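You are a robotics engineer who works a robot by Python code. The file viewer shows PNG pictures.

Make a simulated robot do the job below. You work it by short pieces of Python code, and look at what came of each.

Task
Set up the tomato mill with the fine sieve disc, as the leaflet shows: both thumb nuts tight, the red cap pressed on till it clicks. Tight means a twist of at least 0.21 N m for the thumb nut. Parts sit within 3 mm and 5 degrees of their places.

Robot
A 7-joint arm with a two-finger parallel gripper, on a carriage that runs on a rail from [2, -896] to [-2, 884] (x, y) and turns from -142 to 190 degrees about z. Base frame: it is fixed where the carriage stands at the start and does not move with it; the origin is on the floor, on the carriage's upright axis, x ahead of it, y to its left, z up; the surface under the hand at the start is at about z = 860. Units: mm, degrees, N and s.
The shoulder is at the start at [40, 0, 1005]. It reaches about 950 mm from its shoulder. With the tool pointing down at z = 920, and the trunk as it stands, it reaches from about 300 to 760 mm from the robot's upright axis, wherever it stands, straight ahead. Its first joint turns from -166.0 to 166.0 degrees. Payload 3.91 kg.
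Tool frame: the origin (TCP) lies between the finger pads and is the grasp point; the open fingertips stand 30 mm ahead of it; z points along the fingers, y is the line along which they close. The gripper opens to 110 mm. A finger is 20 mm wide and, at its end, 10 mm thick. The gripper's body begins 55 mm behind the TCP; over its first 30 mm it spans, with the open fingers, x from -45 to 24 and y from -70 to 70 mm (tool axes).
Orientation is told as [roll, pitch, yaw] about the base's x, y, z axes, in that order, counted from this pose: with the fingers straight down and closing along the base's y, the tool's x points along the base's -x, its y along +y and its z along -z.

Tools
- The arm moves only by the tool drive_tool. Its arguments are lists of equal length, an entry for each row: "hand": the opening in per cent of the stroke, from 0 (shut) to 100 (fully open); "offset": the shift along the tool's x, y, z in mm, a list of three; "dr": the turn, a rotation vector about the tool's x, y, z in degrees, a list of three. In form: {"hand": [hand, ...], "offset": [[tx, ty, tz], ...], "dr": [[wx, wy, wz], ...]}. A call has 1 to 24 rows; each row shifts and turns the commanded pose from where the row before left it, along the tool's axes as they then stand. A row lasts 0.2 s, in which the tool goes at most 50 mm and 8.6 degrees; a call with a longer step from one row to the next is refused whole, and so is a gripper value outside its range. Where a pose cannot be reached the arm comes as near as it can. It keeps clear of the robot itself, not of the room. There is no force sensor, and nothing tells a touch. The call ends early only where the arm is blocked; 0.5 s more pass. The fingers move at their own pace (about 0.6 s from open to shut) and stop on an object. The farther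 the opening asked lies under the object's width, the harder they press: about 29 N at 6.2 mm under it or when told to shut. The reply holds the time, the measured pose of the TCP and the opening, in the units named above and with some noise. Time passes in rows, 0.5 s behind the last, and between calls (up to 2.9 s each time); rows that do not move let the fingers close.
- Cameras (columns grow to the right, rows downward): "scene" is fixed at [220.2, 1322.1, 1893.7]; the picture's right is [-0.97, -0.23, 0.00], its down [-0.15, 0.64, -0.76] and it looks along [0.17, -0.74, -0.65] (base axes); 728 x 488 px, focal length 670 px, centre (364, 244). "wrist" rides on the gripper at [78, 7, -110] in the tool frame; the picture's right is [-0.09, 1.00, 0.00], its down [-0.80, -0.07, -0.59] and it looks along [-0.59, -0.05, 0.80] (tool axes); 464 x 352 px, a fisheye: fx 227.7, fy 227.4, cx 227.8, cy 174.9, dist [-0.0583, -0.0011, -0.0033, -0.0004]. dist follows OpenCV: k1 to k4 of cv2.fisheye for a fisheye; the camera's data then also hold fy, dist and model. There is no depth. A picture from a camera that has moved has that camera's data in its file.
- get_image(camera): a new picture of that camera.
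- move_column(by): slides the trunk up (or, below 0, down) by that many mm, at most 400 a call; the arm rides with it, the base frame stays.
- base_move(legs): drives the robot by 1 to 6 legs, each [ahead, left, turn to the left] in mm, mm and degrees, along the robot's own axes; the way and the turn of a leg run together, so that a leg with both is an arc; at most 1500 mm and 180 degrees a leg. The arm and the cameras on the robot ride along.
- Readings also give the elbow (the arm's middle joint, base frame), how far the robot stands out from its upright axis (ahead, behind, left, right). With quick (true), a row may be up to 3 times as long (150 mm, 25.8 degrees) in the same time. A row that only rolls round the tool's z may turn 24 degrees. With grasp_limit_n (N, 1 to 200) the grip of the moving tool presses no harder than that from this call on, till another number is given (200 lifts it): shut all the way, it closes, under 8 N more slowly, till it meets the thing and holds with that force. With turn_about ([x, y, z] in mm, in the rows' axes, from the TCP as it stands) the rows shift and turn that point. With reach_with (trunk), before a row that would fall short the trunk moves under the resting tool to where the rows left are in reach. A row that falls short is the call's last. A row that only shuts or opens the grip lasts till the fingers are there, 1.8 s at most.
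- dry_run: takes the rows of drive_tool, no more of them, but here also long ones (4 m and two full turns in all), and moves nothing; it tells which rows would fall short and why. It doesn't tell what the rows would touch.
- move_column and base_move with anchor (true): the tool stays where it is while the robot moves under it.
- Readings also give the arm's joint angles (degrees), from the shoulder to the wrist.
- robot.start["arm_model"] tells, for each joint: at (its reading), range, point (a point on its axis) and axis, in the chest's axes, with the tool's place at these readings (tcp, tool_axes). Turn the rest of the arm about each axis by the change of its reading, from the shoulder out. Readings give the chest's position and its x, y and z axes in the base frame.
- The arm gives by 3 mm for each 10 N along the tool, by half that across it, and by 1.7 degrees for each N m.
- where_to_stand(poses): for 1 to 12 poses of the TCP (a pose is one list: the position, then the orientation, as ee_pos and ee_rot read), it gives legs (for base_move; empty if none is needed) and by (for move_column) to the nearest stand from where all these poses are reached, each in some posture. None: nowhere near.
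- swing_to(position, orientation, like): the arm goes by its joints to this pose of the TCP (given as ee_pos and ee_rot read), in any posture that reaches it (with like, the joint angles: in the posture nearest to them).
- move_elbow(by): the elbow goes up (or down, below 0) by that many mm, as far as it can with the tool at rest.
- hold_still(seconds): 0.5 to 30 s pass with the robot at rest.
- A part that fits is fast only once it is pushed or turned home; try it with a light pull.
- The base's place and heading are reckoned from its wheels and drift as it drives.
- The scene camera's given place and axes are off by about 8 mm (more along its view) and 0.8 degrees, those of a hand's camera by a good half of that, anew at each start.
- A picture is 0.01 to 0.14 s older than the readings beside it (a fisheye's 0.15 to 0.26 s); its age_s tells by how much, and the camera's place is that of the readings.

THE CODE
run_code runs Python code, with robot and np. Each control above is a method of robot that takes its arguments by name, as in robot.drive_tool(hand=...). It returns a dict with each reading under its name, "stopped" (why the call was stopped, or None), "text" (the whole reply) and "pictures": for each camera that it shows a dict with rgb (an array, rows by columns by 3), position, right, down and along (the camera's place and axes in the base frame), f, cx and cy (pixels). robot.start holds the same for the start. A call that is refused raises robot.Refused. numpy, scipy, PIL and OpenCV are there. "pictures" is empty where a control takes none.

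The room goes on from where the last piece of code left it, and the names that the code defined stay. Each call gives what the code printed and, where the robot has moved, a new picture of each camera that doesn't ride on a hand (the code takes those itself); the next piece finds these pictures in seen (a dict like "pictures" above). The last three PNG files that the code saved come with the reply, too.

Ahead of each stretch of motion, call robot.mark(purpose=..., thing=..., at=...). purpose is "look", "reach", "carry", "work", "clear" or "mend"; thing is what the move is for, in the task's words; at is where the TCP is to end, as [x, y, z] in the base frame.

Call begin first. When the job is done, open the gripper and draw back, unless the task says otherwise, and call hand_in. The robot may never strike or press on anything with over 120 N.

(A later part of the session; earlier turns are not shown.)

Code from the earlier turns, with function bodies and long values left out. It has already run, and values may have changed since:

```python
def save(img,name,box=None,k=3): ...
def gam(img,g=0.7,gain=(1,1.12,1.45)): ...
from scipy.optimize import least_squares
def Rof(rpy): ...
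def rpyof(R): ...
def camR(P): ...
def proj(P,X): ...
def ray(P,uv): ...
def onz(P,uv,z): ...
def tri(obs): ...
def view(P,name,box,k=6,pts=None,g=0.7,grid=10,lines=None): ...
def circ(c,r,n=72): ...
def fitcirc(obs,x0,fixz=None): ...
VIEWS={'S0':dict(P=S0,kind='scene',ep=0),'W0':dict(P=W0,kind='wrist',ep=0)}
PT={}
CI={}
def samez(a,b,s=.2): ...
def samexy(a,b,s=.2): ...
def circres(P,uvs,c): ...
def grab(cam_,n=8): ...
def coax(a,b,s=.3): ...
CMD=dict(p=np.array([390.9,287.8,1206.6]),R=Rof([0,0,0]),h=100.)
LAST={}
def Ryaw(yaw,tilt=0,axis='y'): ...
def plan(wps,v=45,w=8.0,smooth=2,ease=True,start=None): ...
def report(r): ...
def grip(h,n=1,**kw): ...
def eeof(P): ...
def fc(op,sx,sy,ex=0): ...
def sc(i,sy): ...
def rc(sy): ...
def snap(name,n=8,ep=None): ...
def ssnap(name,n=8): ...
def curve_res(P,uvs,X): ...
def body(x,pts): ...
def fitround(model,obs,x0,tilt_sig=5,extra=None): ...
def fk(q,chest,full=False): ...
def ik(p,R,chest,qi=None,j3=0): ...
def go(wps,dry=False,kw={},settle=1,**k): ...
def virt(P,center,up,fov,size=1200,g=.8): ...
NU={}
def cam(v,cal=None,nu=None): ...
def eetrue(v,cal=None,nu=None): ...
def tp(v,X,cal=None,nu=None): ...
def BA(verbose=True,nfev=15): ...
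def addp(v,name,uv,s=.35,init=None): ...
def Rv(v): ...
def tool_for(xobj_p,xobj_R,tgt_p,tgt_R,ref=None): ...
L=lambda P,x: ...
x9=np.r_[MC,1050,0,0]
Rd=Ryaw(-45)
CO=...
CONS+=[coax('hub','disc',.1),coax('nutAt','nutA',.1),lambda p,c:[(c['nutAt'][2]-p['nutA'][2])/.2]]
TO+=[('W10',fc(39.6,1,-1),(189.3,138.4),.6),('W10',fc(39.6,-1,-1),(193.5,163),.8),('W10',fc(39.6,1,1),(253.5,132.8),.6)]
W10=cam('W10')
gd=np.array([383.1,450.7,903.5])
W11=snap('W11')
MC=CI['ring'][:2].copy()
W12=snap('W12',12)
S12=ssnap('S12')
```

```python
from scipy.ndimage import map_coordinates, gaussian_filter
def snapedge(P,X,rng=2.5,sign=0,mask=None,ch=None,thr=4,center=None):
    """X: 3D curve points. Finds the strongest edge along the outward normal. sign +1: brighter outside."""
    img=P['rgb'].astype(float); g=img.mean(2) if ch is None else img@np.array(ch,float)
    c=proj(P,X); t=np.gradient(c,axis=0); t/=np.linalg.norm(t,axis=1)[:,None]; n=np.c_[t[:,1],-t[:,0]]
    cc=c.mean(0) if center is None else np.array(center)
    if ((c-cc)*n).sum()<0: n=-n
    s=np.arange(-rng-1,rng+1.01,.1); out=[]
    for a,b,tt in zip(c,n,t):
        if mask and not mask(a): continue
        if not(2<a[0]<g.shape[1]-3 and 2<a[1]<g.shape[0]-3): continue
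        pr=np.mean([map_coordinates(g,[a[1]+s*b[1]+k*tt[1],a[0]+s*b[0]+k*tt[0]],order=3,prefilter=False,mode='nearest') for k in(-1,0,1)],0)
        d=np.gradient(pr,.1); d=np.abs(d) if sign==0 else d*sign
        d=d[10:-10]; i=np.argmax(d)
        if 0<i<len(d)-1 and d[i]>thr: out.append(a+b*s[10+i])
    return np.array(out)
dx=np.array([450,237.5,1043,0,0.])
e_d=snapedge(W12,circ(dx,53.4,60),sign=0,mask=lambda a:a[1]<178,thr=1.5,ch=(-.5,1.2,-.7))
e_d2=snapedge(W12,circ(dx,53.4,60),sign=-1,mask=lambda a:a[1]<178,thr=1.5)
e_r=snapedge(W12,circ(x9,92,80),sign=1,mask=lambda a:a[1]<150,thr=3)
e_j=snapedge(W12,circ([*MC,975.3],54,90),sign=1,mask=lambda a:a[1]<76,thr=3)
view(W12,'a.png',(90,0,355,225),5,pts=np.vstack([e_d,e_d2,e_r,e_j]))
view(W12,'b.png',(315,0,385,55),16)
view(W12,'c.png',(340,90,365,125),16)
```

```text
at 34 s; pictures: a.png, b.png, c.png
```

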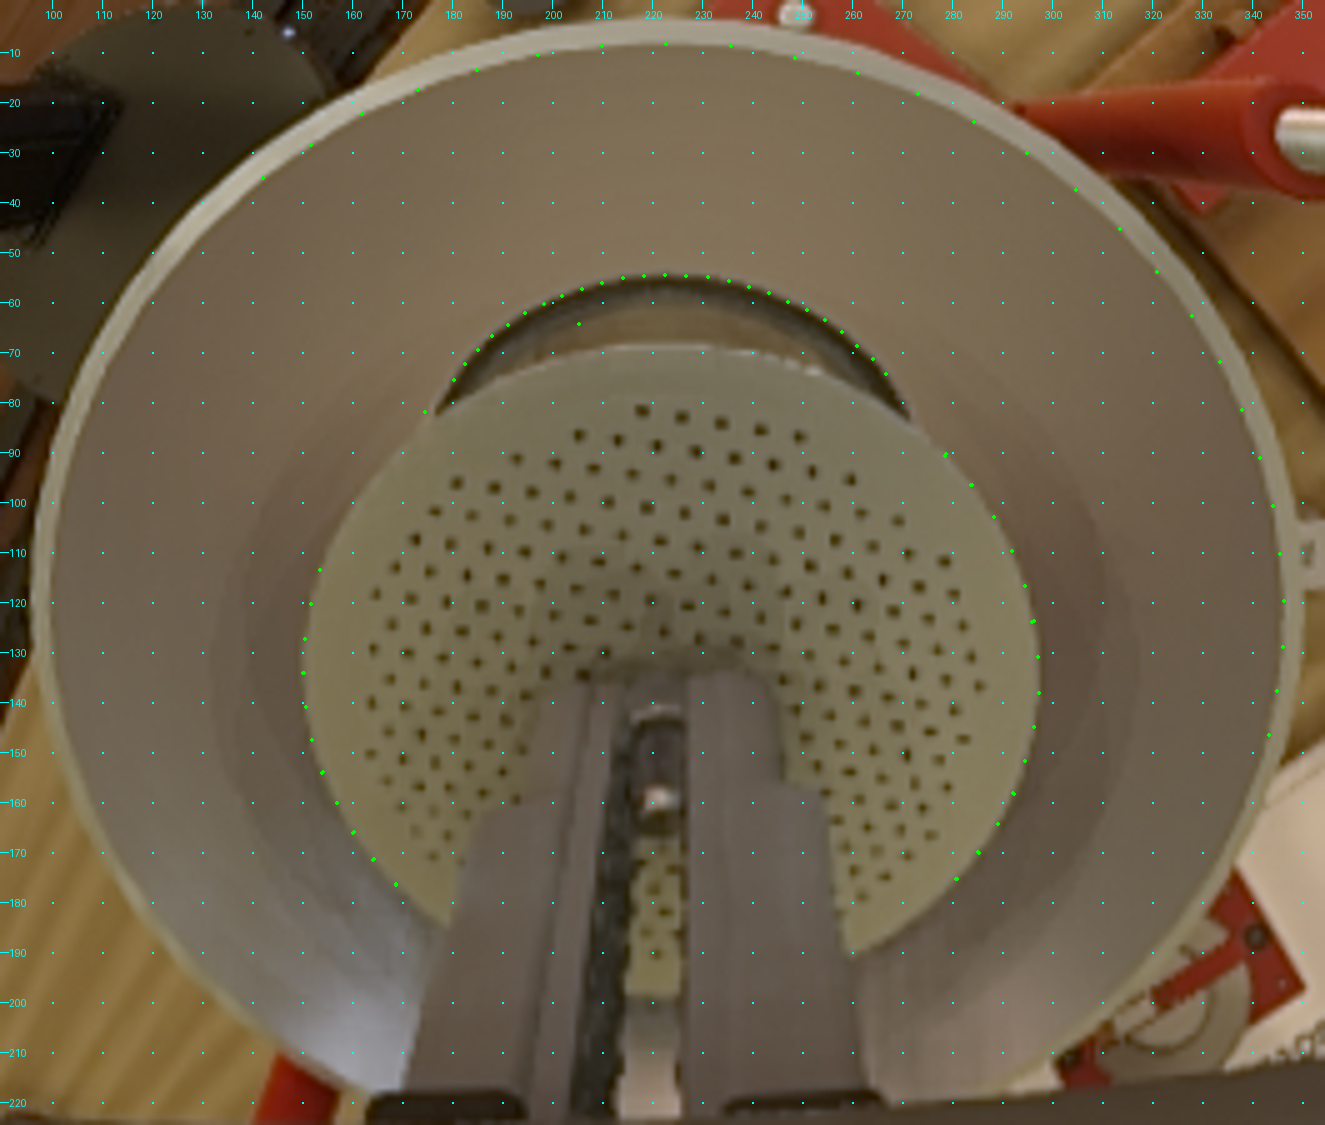

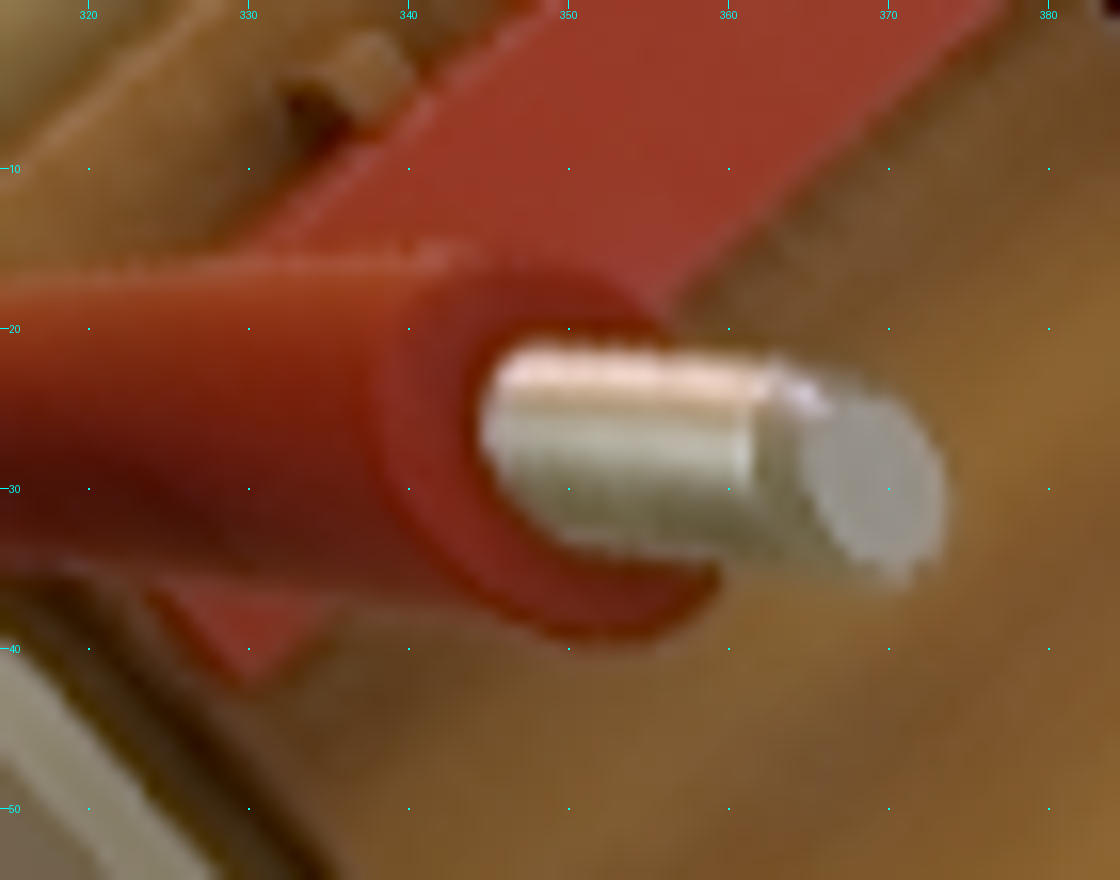

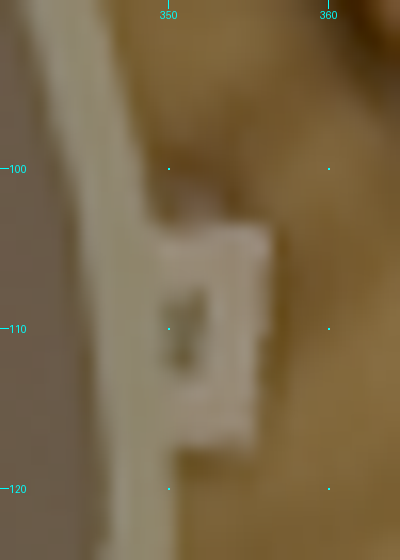

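```python
addp('W12','studLtip',(369.1,29.7),.4);addp('W12','studLbase',(349.3,27.4),.5);addp('W12','screw1',(248.5,2.5),.5);addp('W12','crankc2',(356.4,103.6),.5);addp('W12','crankc1',(355.2,117.4),.5)
CO+=[('W12','shL',[(338,25),(340,32),(346,38),(352,39.7),(357,38.3),(359.3,36),(347,15.5),(353,17)],.4),('W12','tipL',[(364.7,27.5),(366.3,33),(370,35.4),(373.6,31),(372,26),(368,24.2)],.4)]
CI['shL']=np.array([448.5,350.5,1065,8.]);CI['tipL']=np.array([448.5,350.5,1085,3.])
CONS+=[coax('shL','studLbase',.1),coax('tipL','studLtip',.1),lambda p,c:[(c['shL'][2]-p['studLbase'][2])/.1,(c['tipL'][2]-p['studLtip'][2])/.1]]
er=np.vstack([e_r,[(100,115),(103,90),(113,65),(103,150),(125,190)]])
CO+=[('W12','h2in',er,.4),('W12','h2jun',e_j[::2],.4)]
CI['h2in']=np.array([449,236,1049,92.]);CI['h2jun']=np.array([449,236,975,54.])
CO+=[('S12','h2rim',[(331.7,202),(335,189),(350,180.7),(400,180.3),(415,189.5),(421.5,203),(415,219),(400,227.5),(378,230.5),(350,226),(337,216)],.5)]; CI['h2rim']=np.array([449,236,1049,94.])
CONS+=[coax('h2in','h2jun',.2),coax('h2in','h2rim',.2),lambda p,c:[(c['h2in'][2]-c['h2rim'][2])/.3,(c['h2rim'][3]-c['hrim'][3])/.3,(c['h2jun'][3]-c['hjun'][3])/.2,(c['h2rim'][2]-c['h2jun'][2]-c['hrim'][2]+c['hjun'][2])/.3]]
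BA(['ring','studLtip','studRtip','studLbase','shL','tipL','h2in','h2jun','h2rim','hlip','hrim','disc'])
W12=cam('W12')
ed=[u for u in np.vstack([e_d,e_d2]) if u[1]>88]+[(222,68.2),(240,69.6),(205,69.8),(190,74.6),(255,74.3),(220,198.8)]
DISC={'d':(0,CI['disc'][3])}
xd=fitround(DISC,[(W12,'d',ed)],np.array([450,237.5,1043,0,0.]),tilt_sig=1.)
p,R=eetrue('W12'); print('disc in tool',R.T@(xd[:3]-p),'ee',p,'cmd',CMD['p'])
```

```text
rms 0.7371126171715031
  bigc W0 ring [ 0.68 -0.03 -0.05 -0.1  -0.19 -0.25 -0.3  -0.63  1.36  0.73 -1.86 -0.35]
  bigc W0 hjun [ 0.33  1.05  1.47  0.4  -0.62]
  bigc W0 ringi [-1.21 -0.37  0.38  0.59 -1.71 -0.37 -0.07]
  bigc S0 ringi [-0.14 -1.49 -1.04  0.19  0.07  0.42]
  bigc W12 h2in [ 0.17  0.35  0.02 -0.02  0.23 -0.03  0.01  0.04 -0.04 -0.13  0.07 -0.13 -0.03 -0.14 -0.06 -0.17 -0.09  0.1  -0.31  0.08  0.08 -0.02  0.1   0.22  0.05  0.29
  0.25  1.14 -0.31 -1.52 -0.14 -0.54]
  bigc S12 h2rim [ 0.26 -2.02 -0.2   0.15  0.07  0.18 -0.47 -0.17  0.6  -0.4   0.27]
scene [-3.24 -6.84 -9.15 -0.27  0.13  0.  ] +- [3.17 2.93 3.68 0.11 0.12 0.1 ]
wrist [ 4.34 -2.07  9.95  0.29 -0.39 -0.28] +- [0.27 0.59 0.99 0.1  0.1  0.08]
base [-0. -0.  0.  0.] +- [4.  6.  0.5 0.4]
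nu W1 [0.12 0.01 0.51 0.01 0.01 0.03]
nu W7 [ 0.57  0.23 -0.66  0.   -0.07 -0.07]
nu W10 [-0.45 -0.41 -0.03 -0.    0.01 -0.01]
nu W12 [-0.21 -0.09 -0.22  0.01  0.    0.01]
ring [449.   235.94 967.03  72.84] +- [0.49 0.56 1.1  0.27]
studLtip [ 448.7   350.58 1085.56] +- [0.57 0.6  1.08]
studRtip [ 449.29  121.35 1085.53] +- [0.71 0.8  1.09]
studLbase [ 448.66  350.55 1064.55] +- [0.57 0.61 1.13]
shL [ 448.66  350.55 1064.56    7.82] +- [0.57 0.61 1.13 0.12]
tipL [ 448.72  350.59 1085.58    3.03] +- [0.57 0.61 1.08 0.11]
h2in [ 449.08  236.07 1049.91   90.92] +- [0.61 0.9  1.46 0.91]
h2jun [449.16 236.16 975.26  53.78] +- [0.63 0.89 2.11 0.56]
h2rim [ 449.1   236.06 1049.9    94.15] +- [0.62 0.93 1.44 0.36]
hlip [492.57 -61.91 861.49  46.89] +- [0.85 0.98 1.57 0.34]
hrim [492.51 -61.91 951.95  94.1 ] +- [0.8  0.95 1.24 0.3 ]
disc [383.9  450.62 862.68  53.42] +- [0.65 0.71 1.26 0.23]
[ 451.68  235.78 1042.02   -0.1    -0.15] +- [0.17 0.12 0.23 0.45 0.46] rms 0.21912822491753187
disc in tool [-1.67  0.02 41.47] ee [ 450.45  237.11 1083.48] cmd [ 448.94  235.86 1085.  ]
at 34 s; pictures: none, as the robot has not moved
```

```python
HC=CI['h2jun'][:2].copy()
tgt=CMD['p']+np.r_[HC-xd[:2],985-xd[2]]
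go([(tgt,Rd,0)],v=20,settle=2)
W13=snap('W13',12)
def hopfit(P,x0=None):
    c=np.r_[HC,CI['h2in'][2]] if x0 is None else x0
    e=snapedge(P,circ(c,CI['h2in'][3],90),sign=1,mask=lambda a:a[1]<200,thr=2.5,rng=4)
    return e
e=hopfit(W13)
view(W13,'a.png',(0,0,464,240),3,grid=20,pts=e,lines=[proj(W13,circ(CI['h2jun'],CI['h2jun'][3]))])
```

```text
t 35.4 pos [ 446.   236.9 1028.8] err [-0.42  0.66  0.82] roterr [-0.28 -0.14 -0.2 ] open 7.1 J [-22.9, 25.7, 9.0, 111.5, -6.0, 43.3, 80.7] stopped None
W13 ee [ 446.25  237.47 1029.02] [ -0.17  -0.15 -45.23] err [-0.17  1.23  1.04]
at 35 s; pictures: scene, a.png
```

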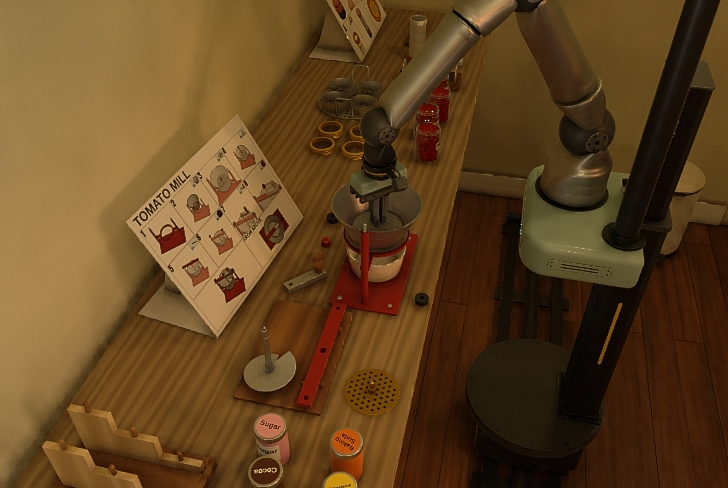

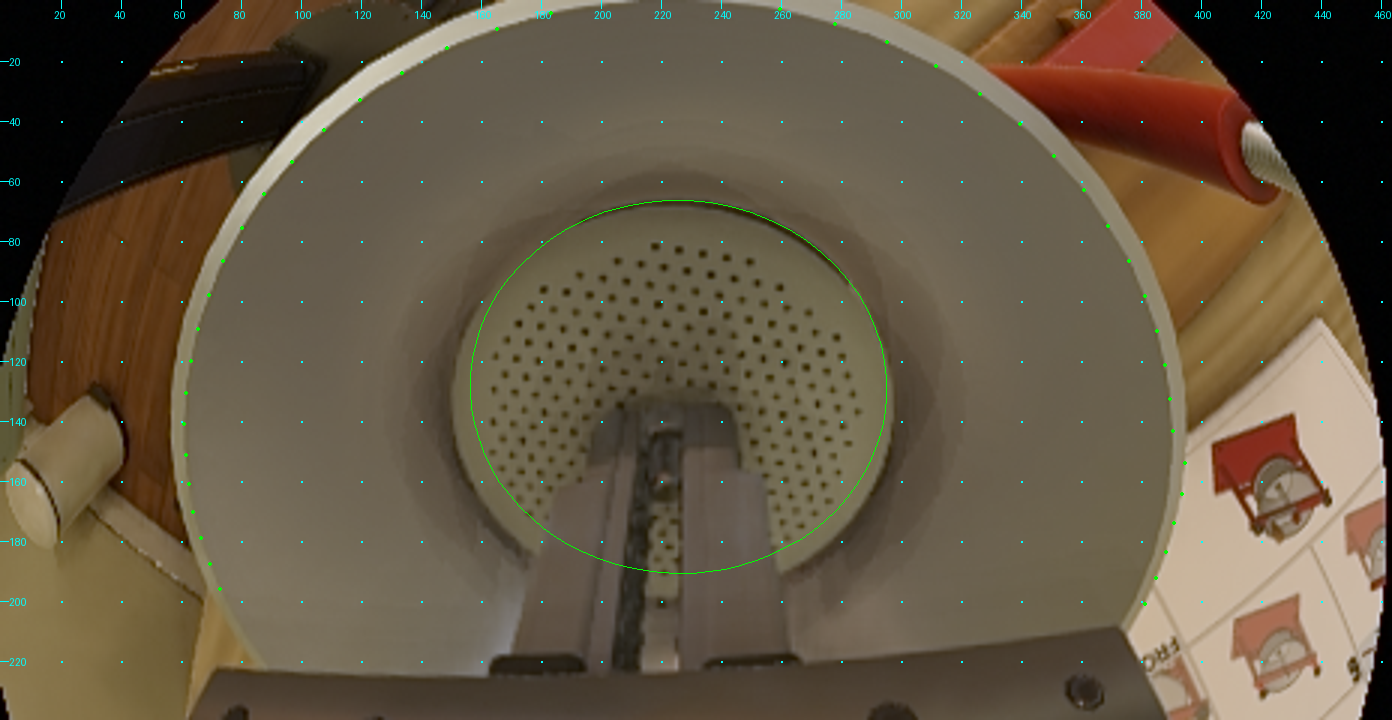

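```python
def localize(v,pts=(),circs=(),sp=1.5,sr=.15):
    def res(n):
        P=cam(v,nu={v:n}); o=[n[:3]/sp,n[3:]/sr]
        for X,uv,s in pts: o.append((proj(P,PT[X] if isinstance(X,str) else X)[0]-uv)/s)
        for c,uvs,s in circs: o.append(circres(P,uvs,CI[c] if isinstance(c,str) else c)/s)
        return np.concatenate(o)
    r=least_squares(res,np.zeros(6),loss='soft_l1'); NU[v]=r.x; sd=np.sqrt(np.diag(np.linalg.pinv(r.jac.T@r.jac)))
    p,R=eetrue(v); print(v,'nu',r.x,'+-',sd[:3],'rms',round(np.sqrt(np.mean(r.fun**2)),2),'ee',p,'ee-cmd',p-VIEWS[v]['cmd']['p']); return cam(v)
W13=localize('W13',circs=[('h2in',[u for u in e if u[1]<148 or u[0]<200],.5)])
dtool=np.array([-1.67,0.02,41.47]); dc=tp('W13',dtool)[0]; print(dc,HC)
```

```text
W13 nu [-0.33 -0.07  0.72 -0.    0.   -0.  ] +- [0.1  0.09 0.18] rms 0.24 ee [ 445.92  237.4  1029.74] ee-cmd [-0.5   1.16  1.76]
[447.1  236.06 988.28] [449.16 236.16]
at 35 s; pictures: none, as the robot has not moved
```

```python
d=np.r_[HC-dc[:2],0]
go([(CMD['p']+d+[0,0,-7],Rd,0),(CMD['p']+d+[0,0,-24.3],Rd,0)],v=7,settle=2)
W14=snap('W14',12); e=hopfit(W14)
view(W14,'a.png',(0,0,464,240),3,grid=20,pts=e,lines=[proj(W14,circ(CI['h2jun'],CI['h2jun'][3]))])
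W14=localize('W14',circs=[('h2in',e,.5)]); print(tp('W14',dtool))
view(W14,'b.png',(130,45,320,215),7)
```

```text
t 36.9 pos [ 447.   238.6 1004.8] err [-1.49  2.27  1.12] roterr [-0.28 -0.14 -0.2 ] open 7.1 J [-23.4, 28.6, 8.4, 111.9, -6.6, 40.0, 81.1] stopped None
W14 ee [ 448.38  238.6  1003.63] [ -0.23  -0.22 -45.22] err [-0.1   2.27 -0.05]
W14 nu [-0.18 -0.78  0.51  0.01  0.03 -0.  ] +- [0.11 0.1  0.17] rms 1.23 ee [ 448.2   237.82 1004.14] ee-cmd [-0.29  1.49  0.45]
[[449.37 236.43 962.67]]
at 37 s; pictures: scene, a.png, b.png
```

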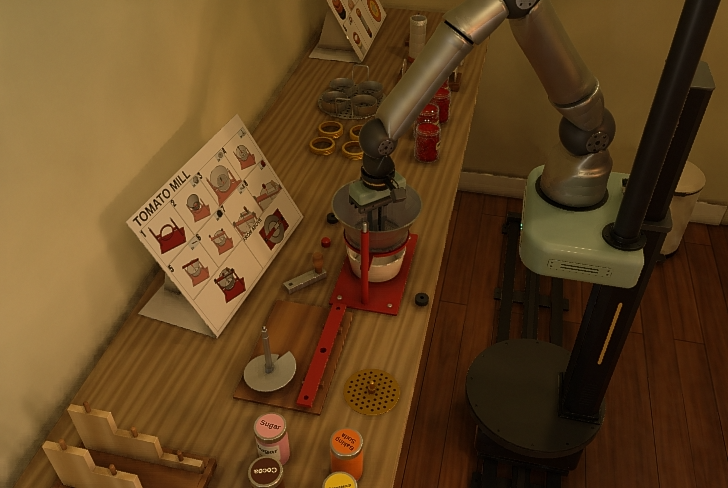

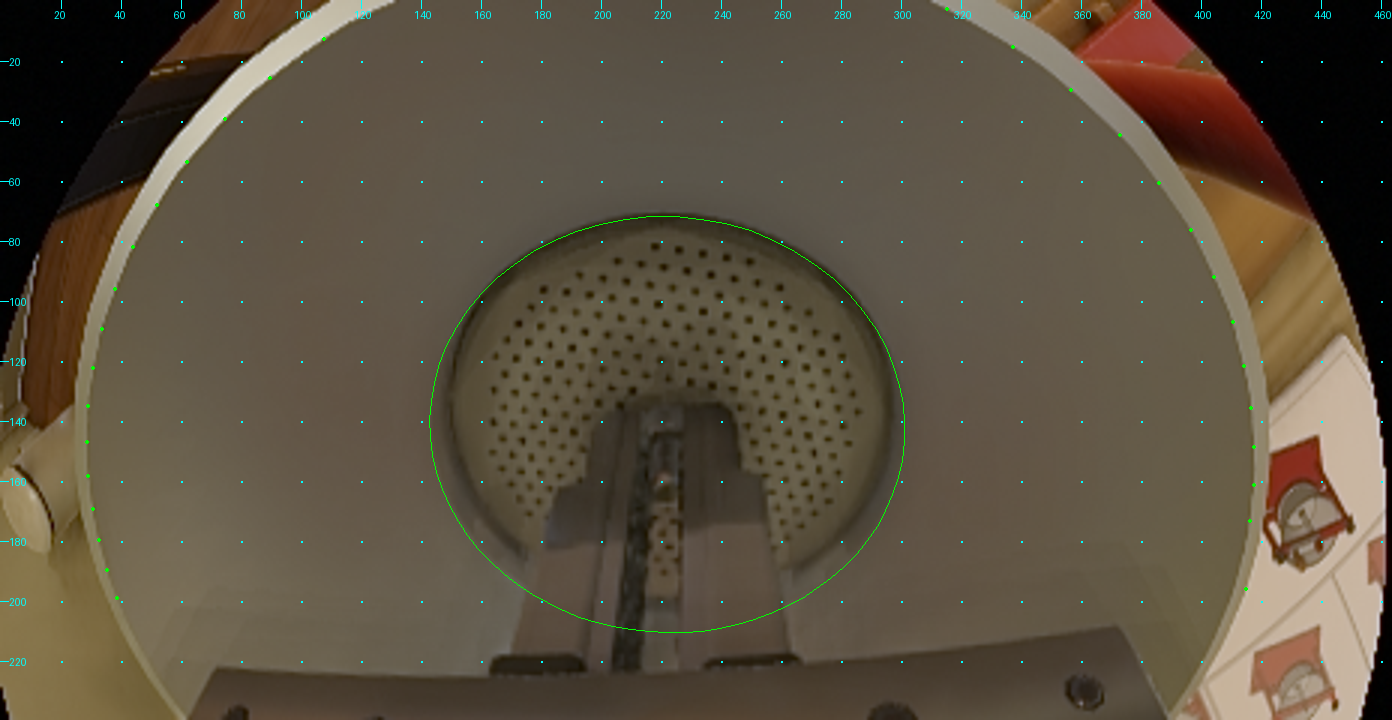

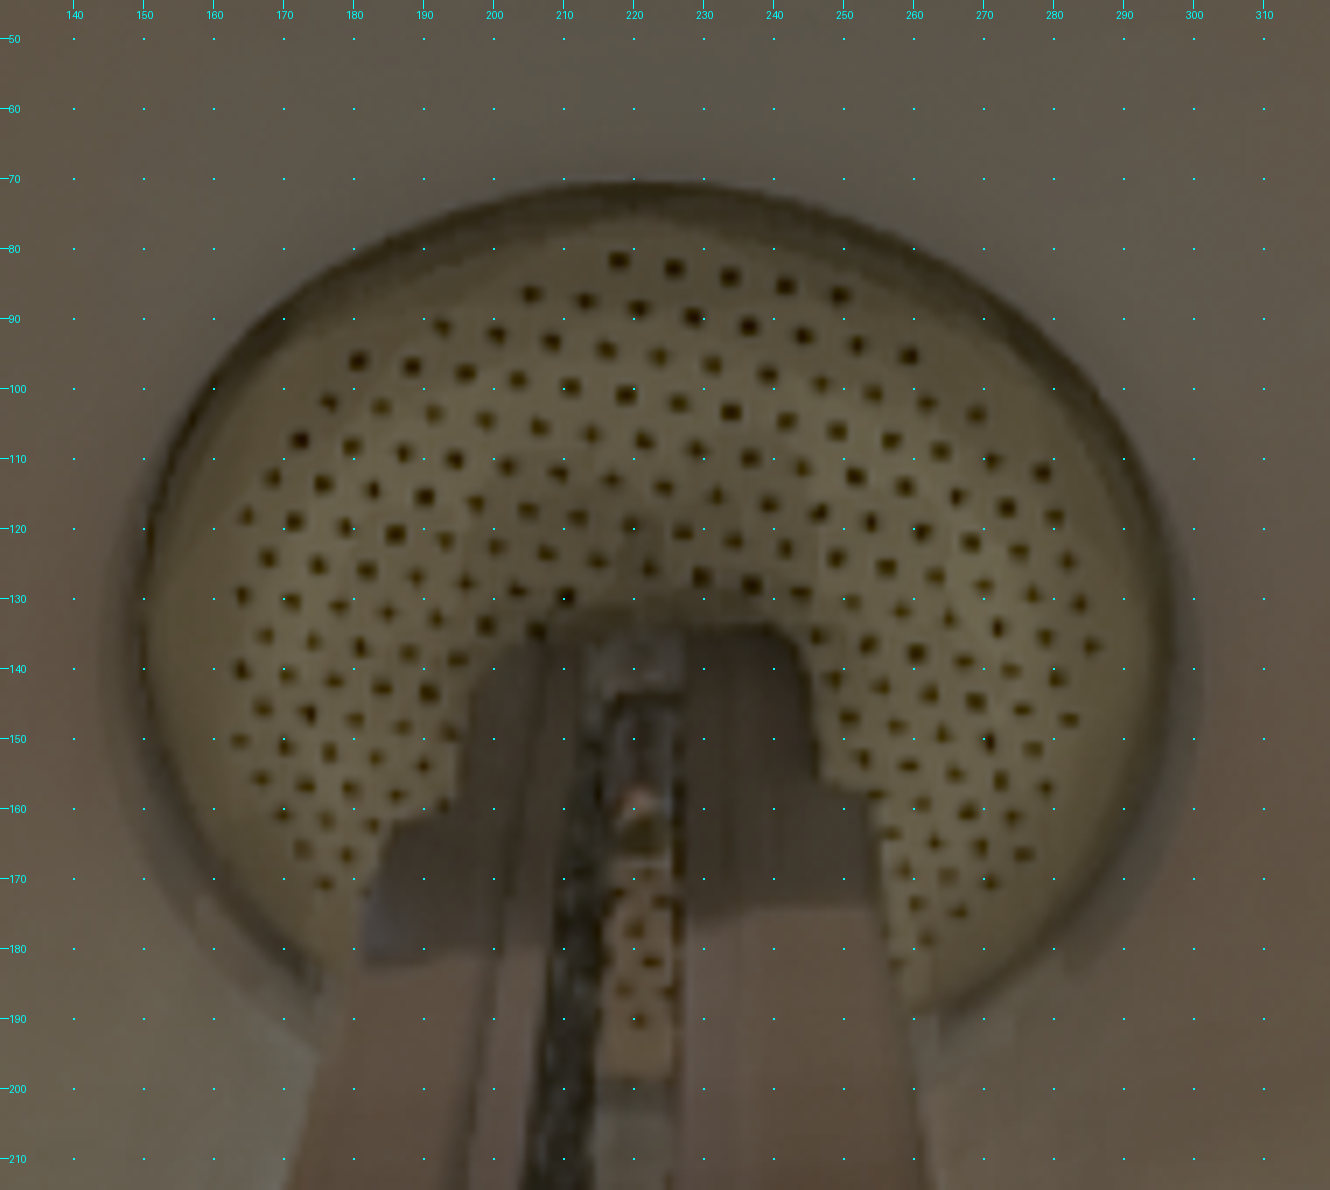

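```python
robot.mark(purpose='clear',thing='fine sieve disc',at=[449,236,1150])
grip(30,2)
W15=snap('W15',12); e15=hopfit(W15)
Rr=Ryaw(-20)
go([(CMD['p']+[0,0,70],Rd,30),([462,240,1150],Rr,36)],v=38,settle=2)
W16=snap('W16',12); S16=ssnap('S16')
view(W15,'a.png',(130,45,320,215),7,g=.5)
view(W16,'b.png',(0,0,464,240),3,grid=20,lines=[proj(W16,circ(CI[k],CI[k][3])) for k in('h2jun','h2in')],pts=proj(W16,[PT[k] for k in PT if not k.startswith('t_')]))
view(W16,'c.png',(160,30,280,140),10,g=.6)
```

```text
t 37.7 pos [ 447.1  238.6 1004.8] err [-1.39  2.27  1.12] roterr [-0.28 -0.14 -0.2 ] open 33.0 J [-23.4, 28.6, 8.4, 111.9, -6.6, 40.1, 81.1] stopped None
W15 ee [ 448.49  238.71 1003.72] [ -0.22  -0.22 -45.22] err [0.   2.38 0.04]
t 39.8 pos [ 460.   240.6 1149.8] err [-2.   0.6 -0.2] roterr [-0.13 -0.06  0.2 ] open 40.2 J [-18.2, 18.1, 14.2, 101.2, -5.1, 61.4, 53.9] stopped None
W16 ee [ 461.13  239.14 1150.25] [ -0.05   0.04 -19.85] err [-0.87 -0.86  0.25]
at 40 s; pictures: scene, a.png, b.png, c.png
```

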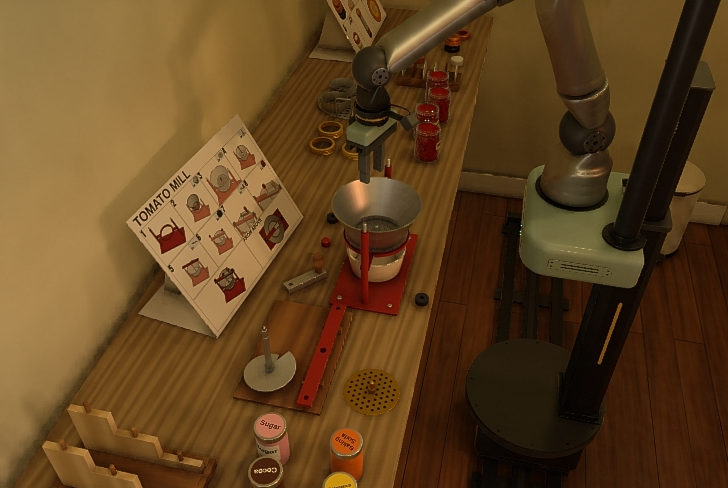

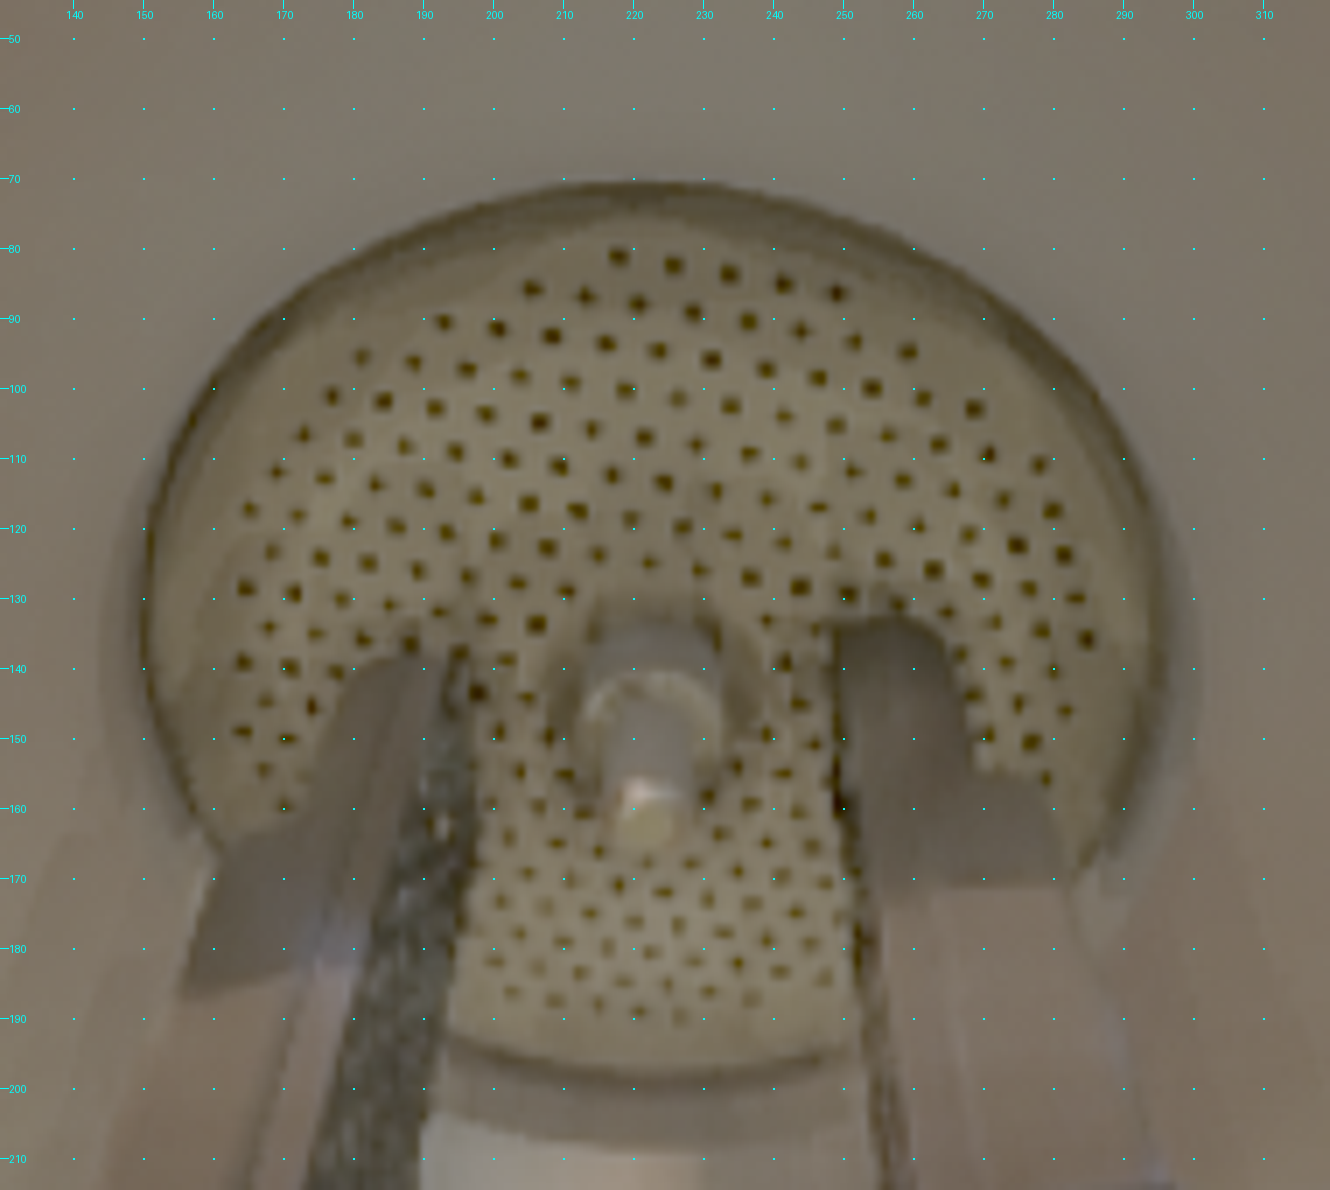

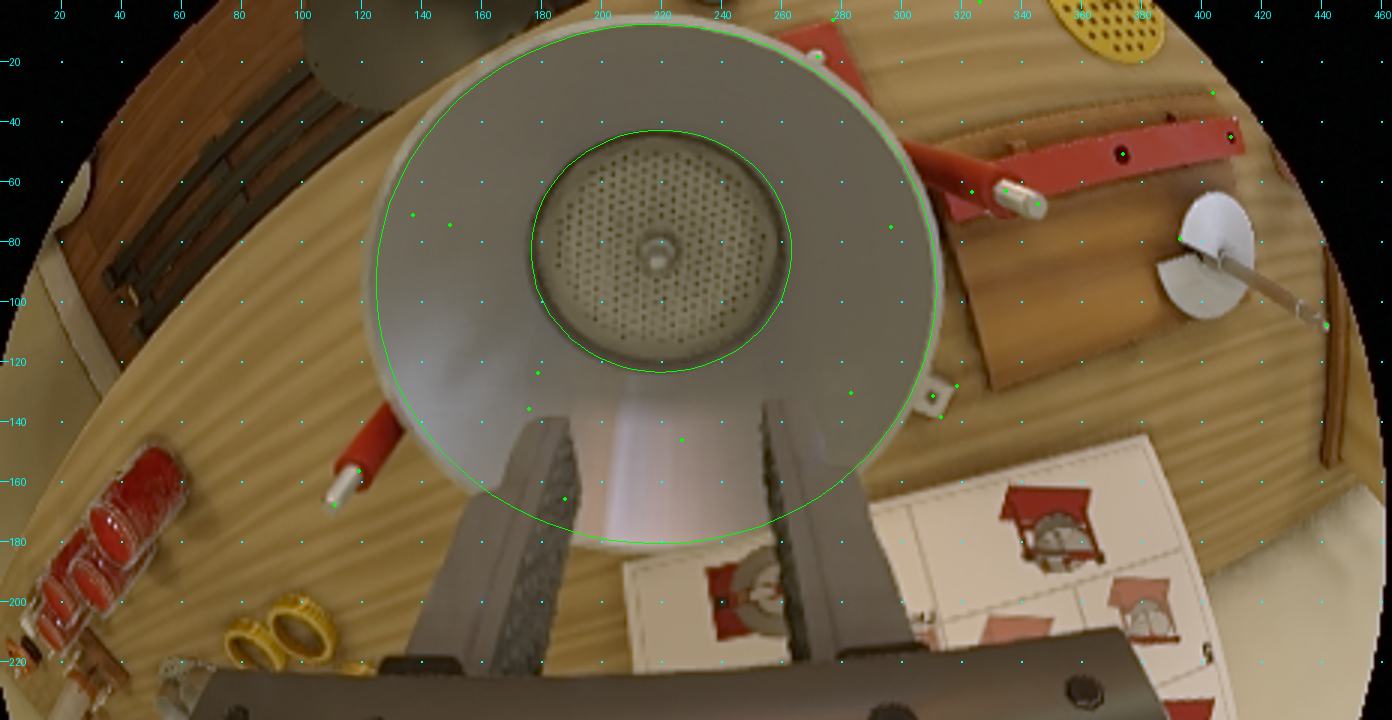

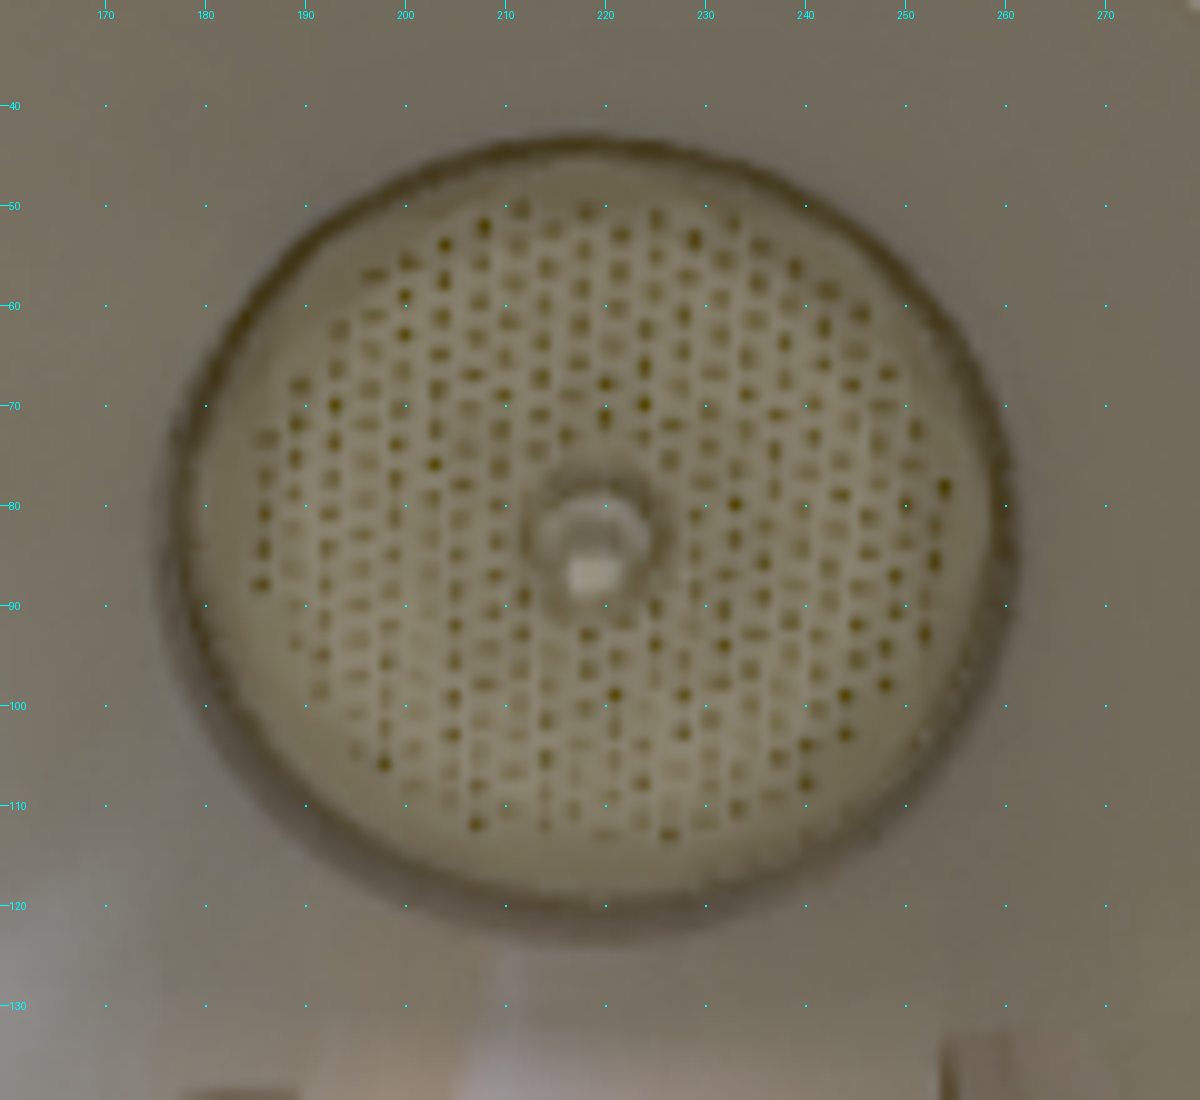

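```python
view(W16,'a.png',(95,125,145,180),16)
view(W16,'b.png',(300,30,455,145),9)
```

```text
at 40 s; pictures: a.png, b.png
```

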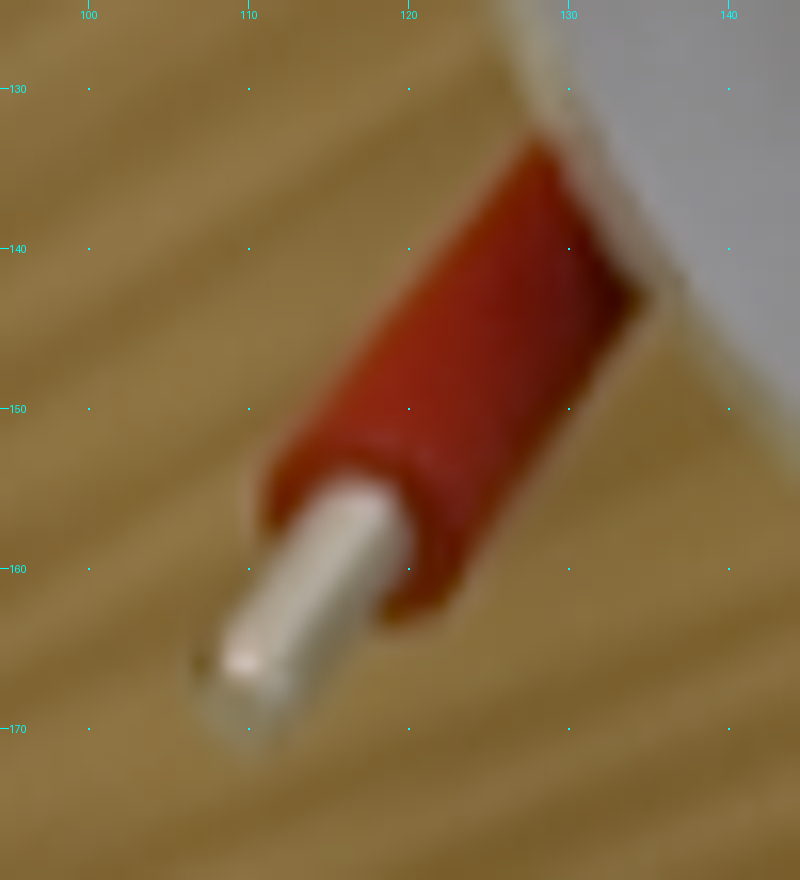

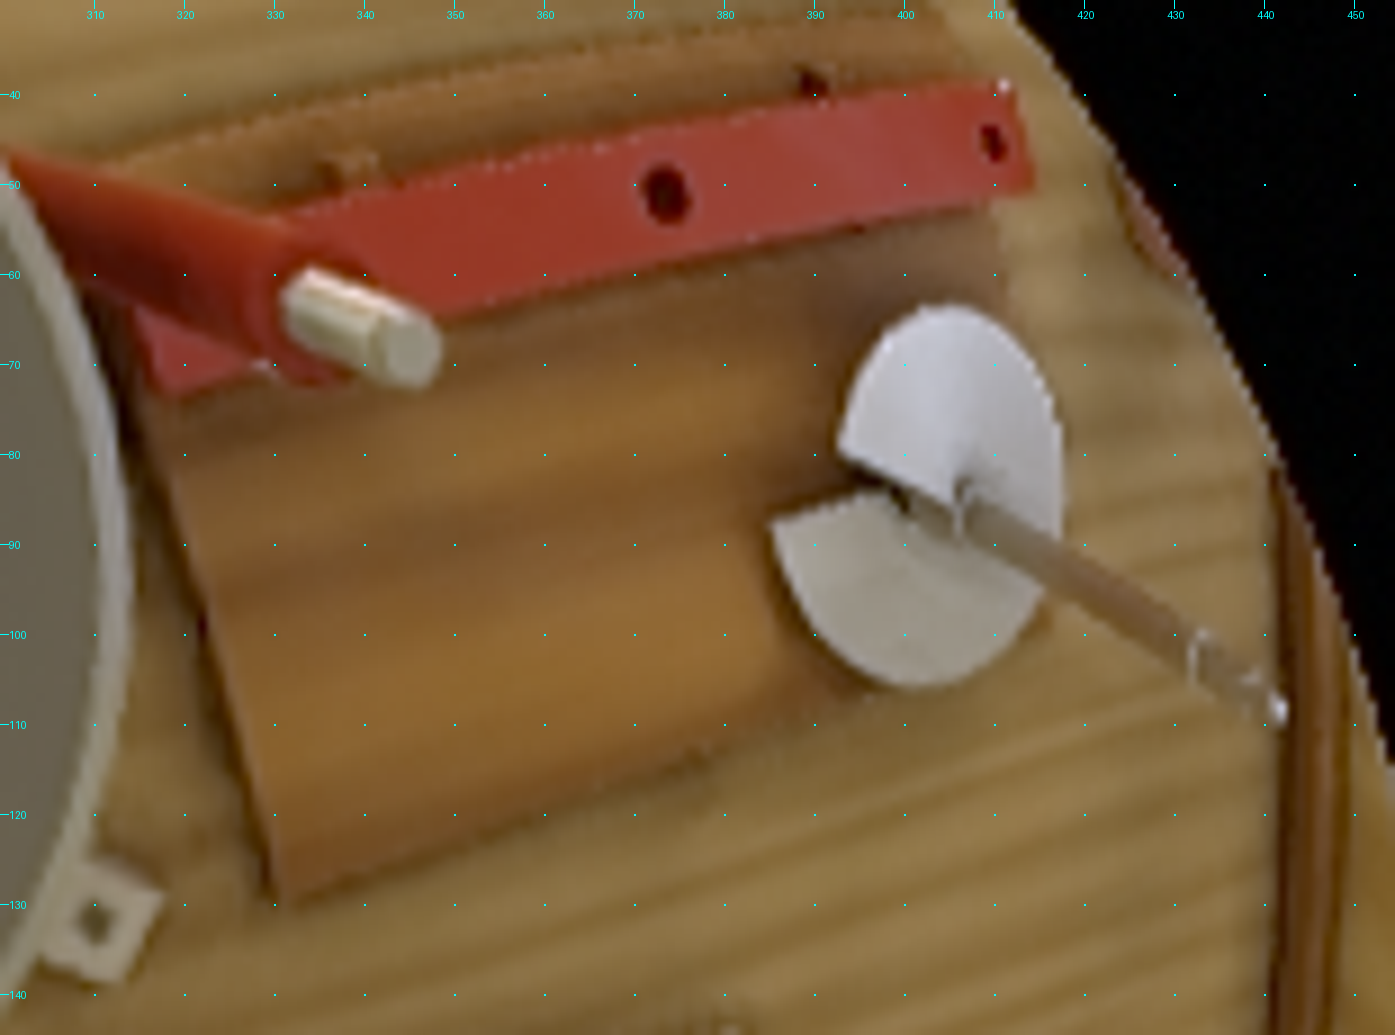

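```python
addp('W16','studLtip',(345.3,68.6),.4);addp('W16','studLbase',(334,63.6),.6);addp('W16','studRtip',(109.7,169.2),.5);addp('W16','studRbase',(116.8,157.7),.5)
addp('W16','barh2',(373.4,51.2));addp('W16','barh3',(409.8,45.4));addp('W16','crankh',(310.2,132));addp('W16','crankc2',(317.8,129),.5);addp('W16','crankc1',(312.6,139),.5);addp('W16','bladec',(392.3,79.8),.5);addp('W16','rotortip',(441.8,108.5),.6);addp('W16','screw1',(271.3,18.3),.6)
addp('W16','bladel',(384.8,87.7),.5,init=[577,535,875]);addp('W0','bladel',(337.4,148.7),.5);addp('S0','bladel',(278.4,354),.5)
addp('W16','rotsh',(433.8,102.6),.6,init=[577,585,990]);addp('W0','rotsh',(375.6,174.3),.6);addp('S0','rotsh',(264.8,335.6),.6)
addp('W16','pin',(218.7,87.3),.4,init=[449,236,989]);addp('W15','pin',(222,162.7),.4)
e16=snapedge(W16,circ(CI['h2in'],CI['h2in'][3],50),sign=1,mask=lambda a:a[1]<135,thr=2.5,rng=3)
CO+=[('W16','h2in',e16,.5),('W15','h2in',[u for u in e15 if u[1]<190],.5)]
CONS+=[samexy('rotsh','rotortip',.4)]
BA(['ring','studLtip','studRtip','studLbase','studRbase','h2in','pin','barh1','barh2','barh3','rotortip','rotsh','bladec','bladel','crankh','crankc1','crankc2','boardc'])
ch=np.array([0,330,1144.])
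print(ik(np.array([577,585,990.]),Ryaw(0),ch), ik(np.array([449,236,1235.]),Ryaw(0),np.array([0,0,1144.])))
```

```text
rms 0.7592755746412184
  bigc W0 ring [ 0.68 -0.03 -0.04 -0.1  -0.19 -0.26 -0.32 -0.65  1.32  0.71 -1.88 -0.39]
  bigc W0 hjun [ 0.33  1.01  1.46  0.46 -0.5 ]
  bigc W0 ringi [-1.2  -0.35  0.39  0.6  -1.71 -0.37 -0.09]
  bigc S0 ringi [-0.15 -1.51 -1.07  0.17  0.05  0.42]
  bigc W12 h2in [ 0.14  0.32 -0.01 -0.05  0.2  -0.05 -0.01  0.02 -0.06 -0.14  0.07 -0.13 -0.03 -0.14 -0.05 -0.16 -0.07  0.12 -0.29  0.1   0.1   0.01  0.12  0.24  0.07  0.32
  0.27  1.15 -0.3  -1.5  -0.14 -0.54]
  bigc S12 h2rim [ 0.24 -2.08 -0.29  0.05 -0.01  0.15 -0.43 -0.11  0.67 -0.34  0.32]
  bigc W15 h2in [-3.85  0.22  0.44  0.06 -0.21  0.22 -0.04  0.29 -0.27  0.05 -0.05  0.04 -0.11 -0.2   0.12 -0.    0.19 -0.1   0.13 -0.22  0.15 -0.26  0.14  0.07  0.11  0.17
 -0.06  0.01  0.  ]
scene [-3.59 -6.27 -9.97 -0.25  0.13  0.  ] +- [3.09 2.81 3.56 0.11 0.12 0.1 ]
wrist [ 4.31 -2.02 10.01  0.29 -0.38 -0.27] +- [0.25 0.58 0.98 0.1  0.1  0.08]
base [-0.  0. -0.  0.] +- [4.  6.  0.5 0.4]
nu W10 [-0.38 -0.27 -0.1   0.01  0.01 -0.01]
nu W12 [-0.25 -0.16  0.11  0.02  0.03 -0.04]
nu W15 [-0.37 -0.91  0.35  0.    0.02 -0.  ]
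nu W16 [ 0.17  1.28 -1.28  0.03 -0.04  0.07]
ring [449.21 235.77 966.78  72.89] +- [0.45 0.52 1.1  0.26]
studLtip [ 448.91  350.6  1085.67] +- [0.51 0.56 1.07]
studRtip [ 449.5   120.96 1085.63] +- [0.56 0.74 1.08]
studLbase [ 448.84  350.56 1064.6 ] +- [0.52 0.57 1.11]
studRbase [ 449.46  120.93 1064.62] +- [0.58 0.76 1.11]
h2in [ 449.44  235.4  1048.96   91.76] +- [0.49 0.58 1.19 0.51]
pin [448.99 237.18 990.01] +- [0.73 0.88 2.  ]
barh1 [493.61 400.9  888.26] +- [0.78 0.75 1.22]
barh2 [493.6  515.73 888.23] +- [0.76 0.81 1.22]
barh3 [493.59 630.53 888.27] +- [0.92 1.04 1.23]
rotortip [ 577.54  586.   1010.8 ] +- [1.07 1.21 1.55]
rotsh [577.53 586.03 985.97] +- [1.07 1.2  1.54]
bladec [553.79 542.05 899.96] +- [0.96 1.   1.38]
bladel [578.58 535.07 874.08] +- [1.14 1.17 1.66]
crankh [617.06 342.21 874.76] +- [0.82 0.78 1.31]
crankc1 [633.96 343.08 874.73] +- [0.86 0.8  1.31]
crankc2 [616.1  359.26 874.78] +- [0.83 0.78 1.31]
boardc [464.16 644.96 865.78] +- [1.44 1.69 2.32]
(array([-25.4,  43.9,  -0. ,  85.1,   0. ,  51.1,  25.4]), 0.0) (array([-30. ,  12.1,   0. ,  94.7,   0. ,  73.2,  30. ]), 0.0)
at 40 s; pictures: none, as the robot has not moved
```

```python
robot.mark(purpose='reach',thing='rotor',at=[577,586,995])
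def bmove(left):
    b0=np.array(LAST['robot x, y, heading']); r=robot.base_move(legs=[[0,left,0]]); b1=np.array(r['robot x, y, heading'])
    Rz=Rv([0,0,b1[2]-b0[2]]); CMD['p']=Rz@(CMD['p']-np.r_[b0[:2],0])+np.r_[b1[:2],0]; CMD['R']=Rz@CMD['R']; report(r); print(b0,b1,r['chest position']); return r
r=bmove(330)
go([([577,586,1062.],Ryaw(-10),36)],v=38,settle=2)
W17=snap('W17',12); S17=ssnap('S17')
view(W17,'a.png',(0,0,464,240),3,grid=20,pts=proj(W17,[PT[k] for k in PT if not k.startswith('t_')]))
view(W17,'b.png',(165,50,285,190),9,g=.6)
```

```text
t 42.2 pos [ 459.5  572.5 1148.8] err [-1.8  1.8 -1.2] roterr [-0.13 -0.06  0.2 ] open 40.2 J [-18.2, 18.1, 14.2, 101.2, -5.1, 61.3, 54.0] stopped None
[1.1 0.2 0.1] [  0.4 330.9   0.1] [-1.4, 332.1, 1144.1]
t 44.3 pos [ 575.4  589.2 1063.7] err [-1.6  3.2  1.7] roterr [-0.31 -0.05  0.2 ] open 40.2 J [-17.1, 39.1, 13.2, 82.2, -9.8, 59.9, 42.1] stopped None
W17 ee [ 576.28  589.52 1063.62] [-0.27 -0.14 -9.87] err [-0.72  3.52  1.62]
at 44 s; pictures: scene, a.png, b.png
```

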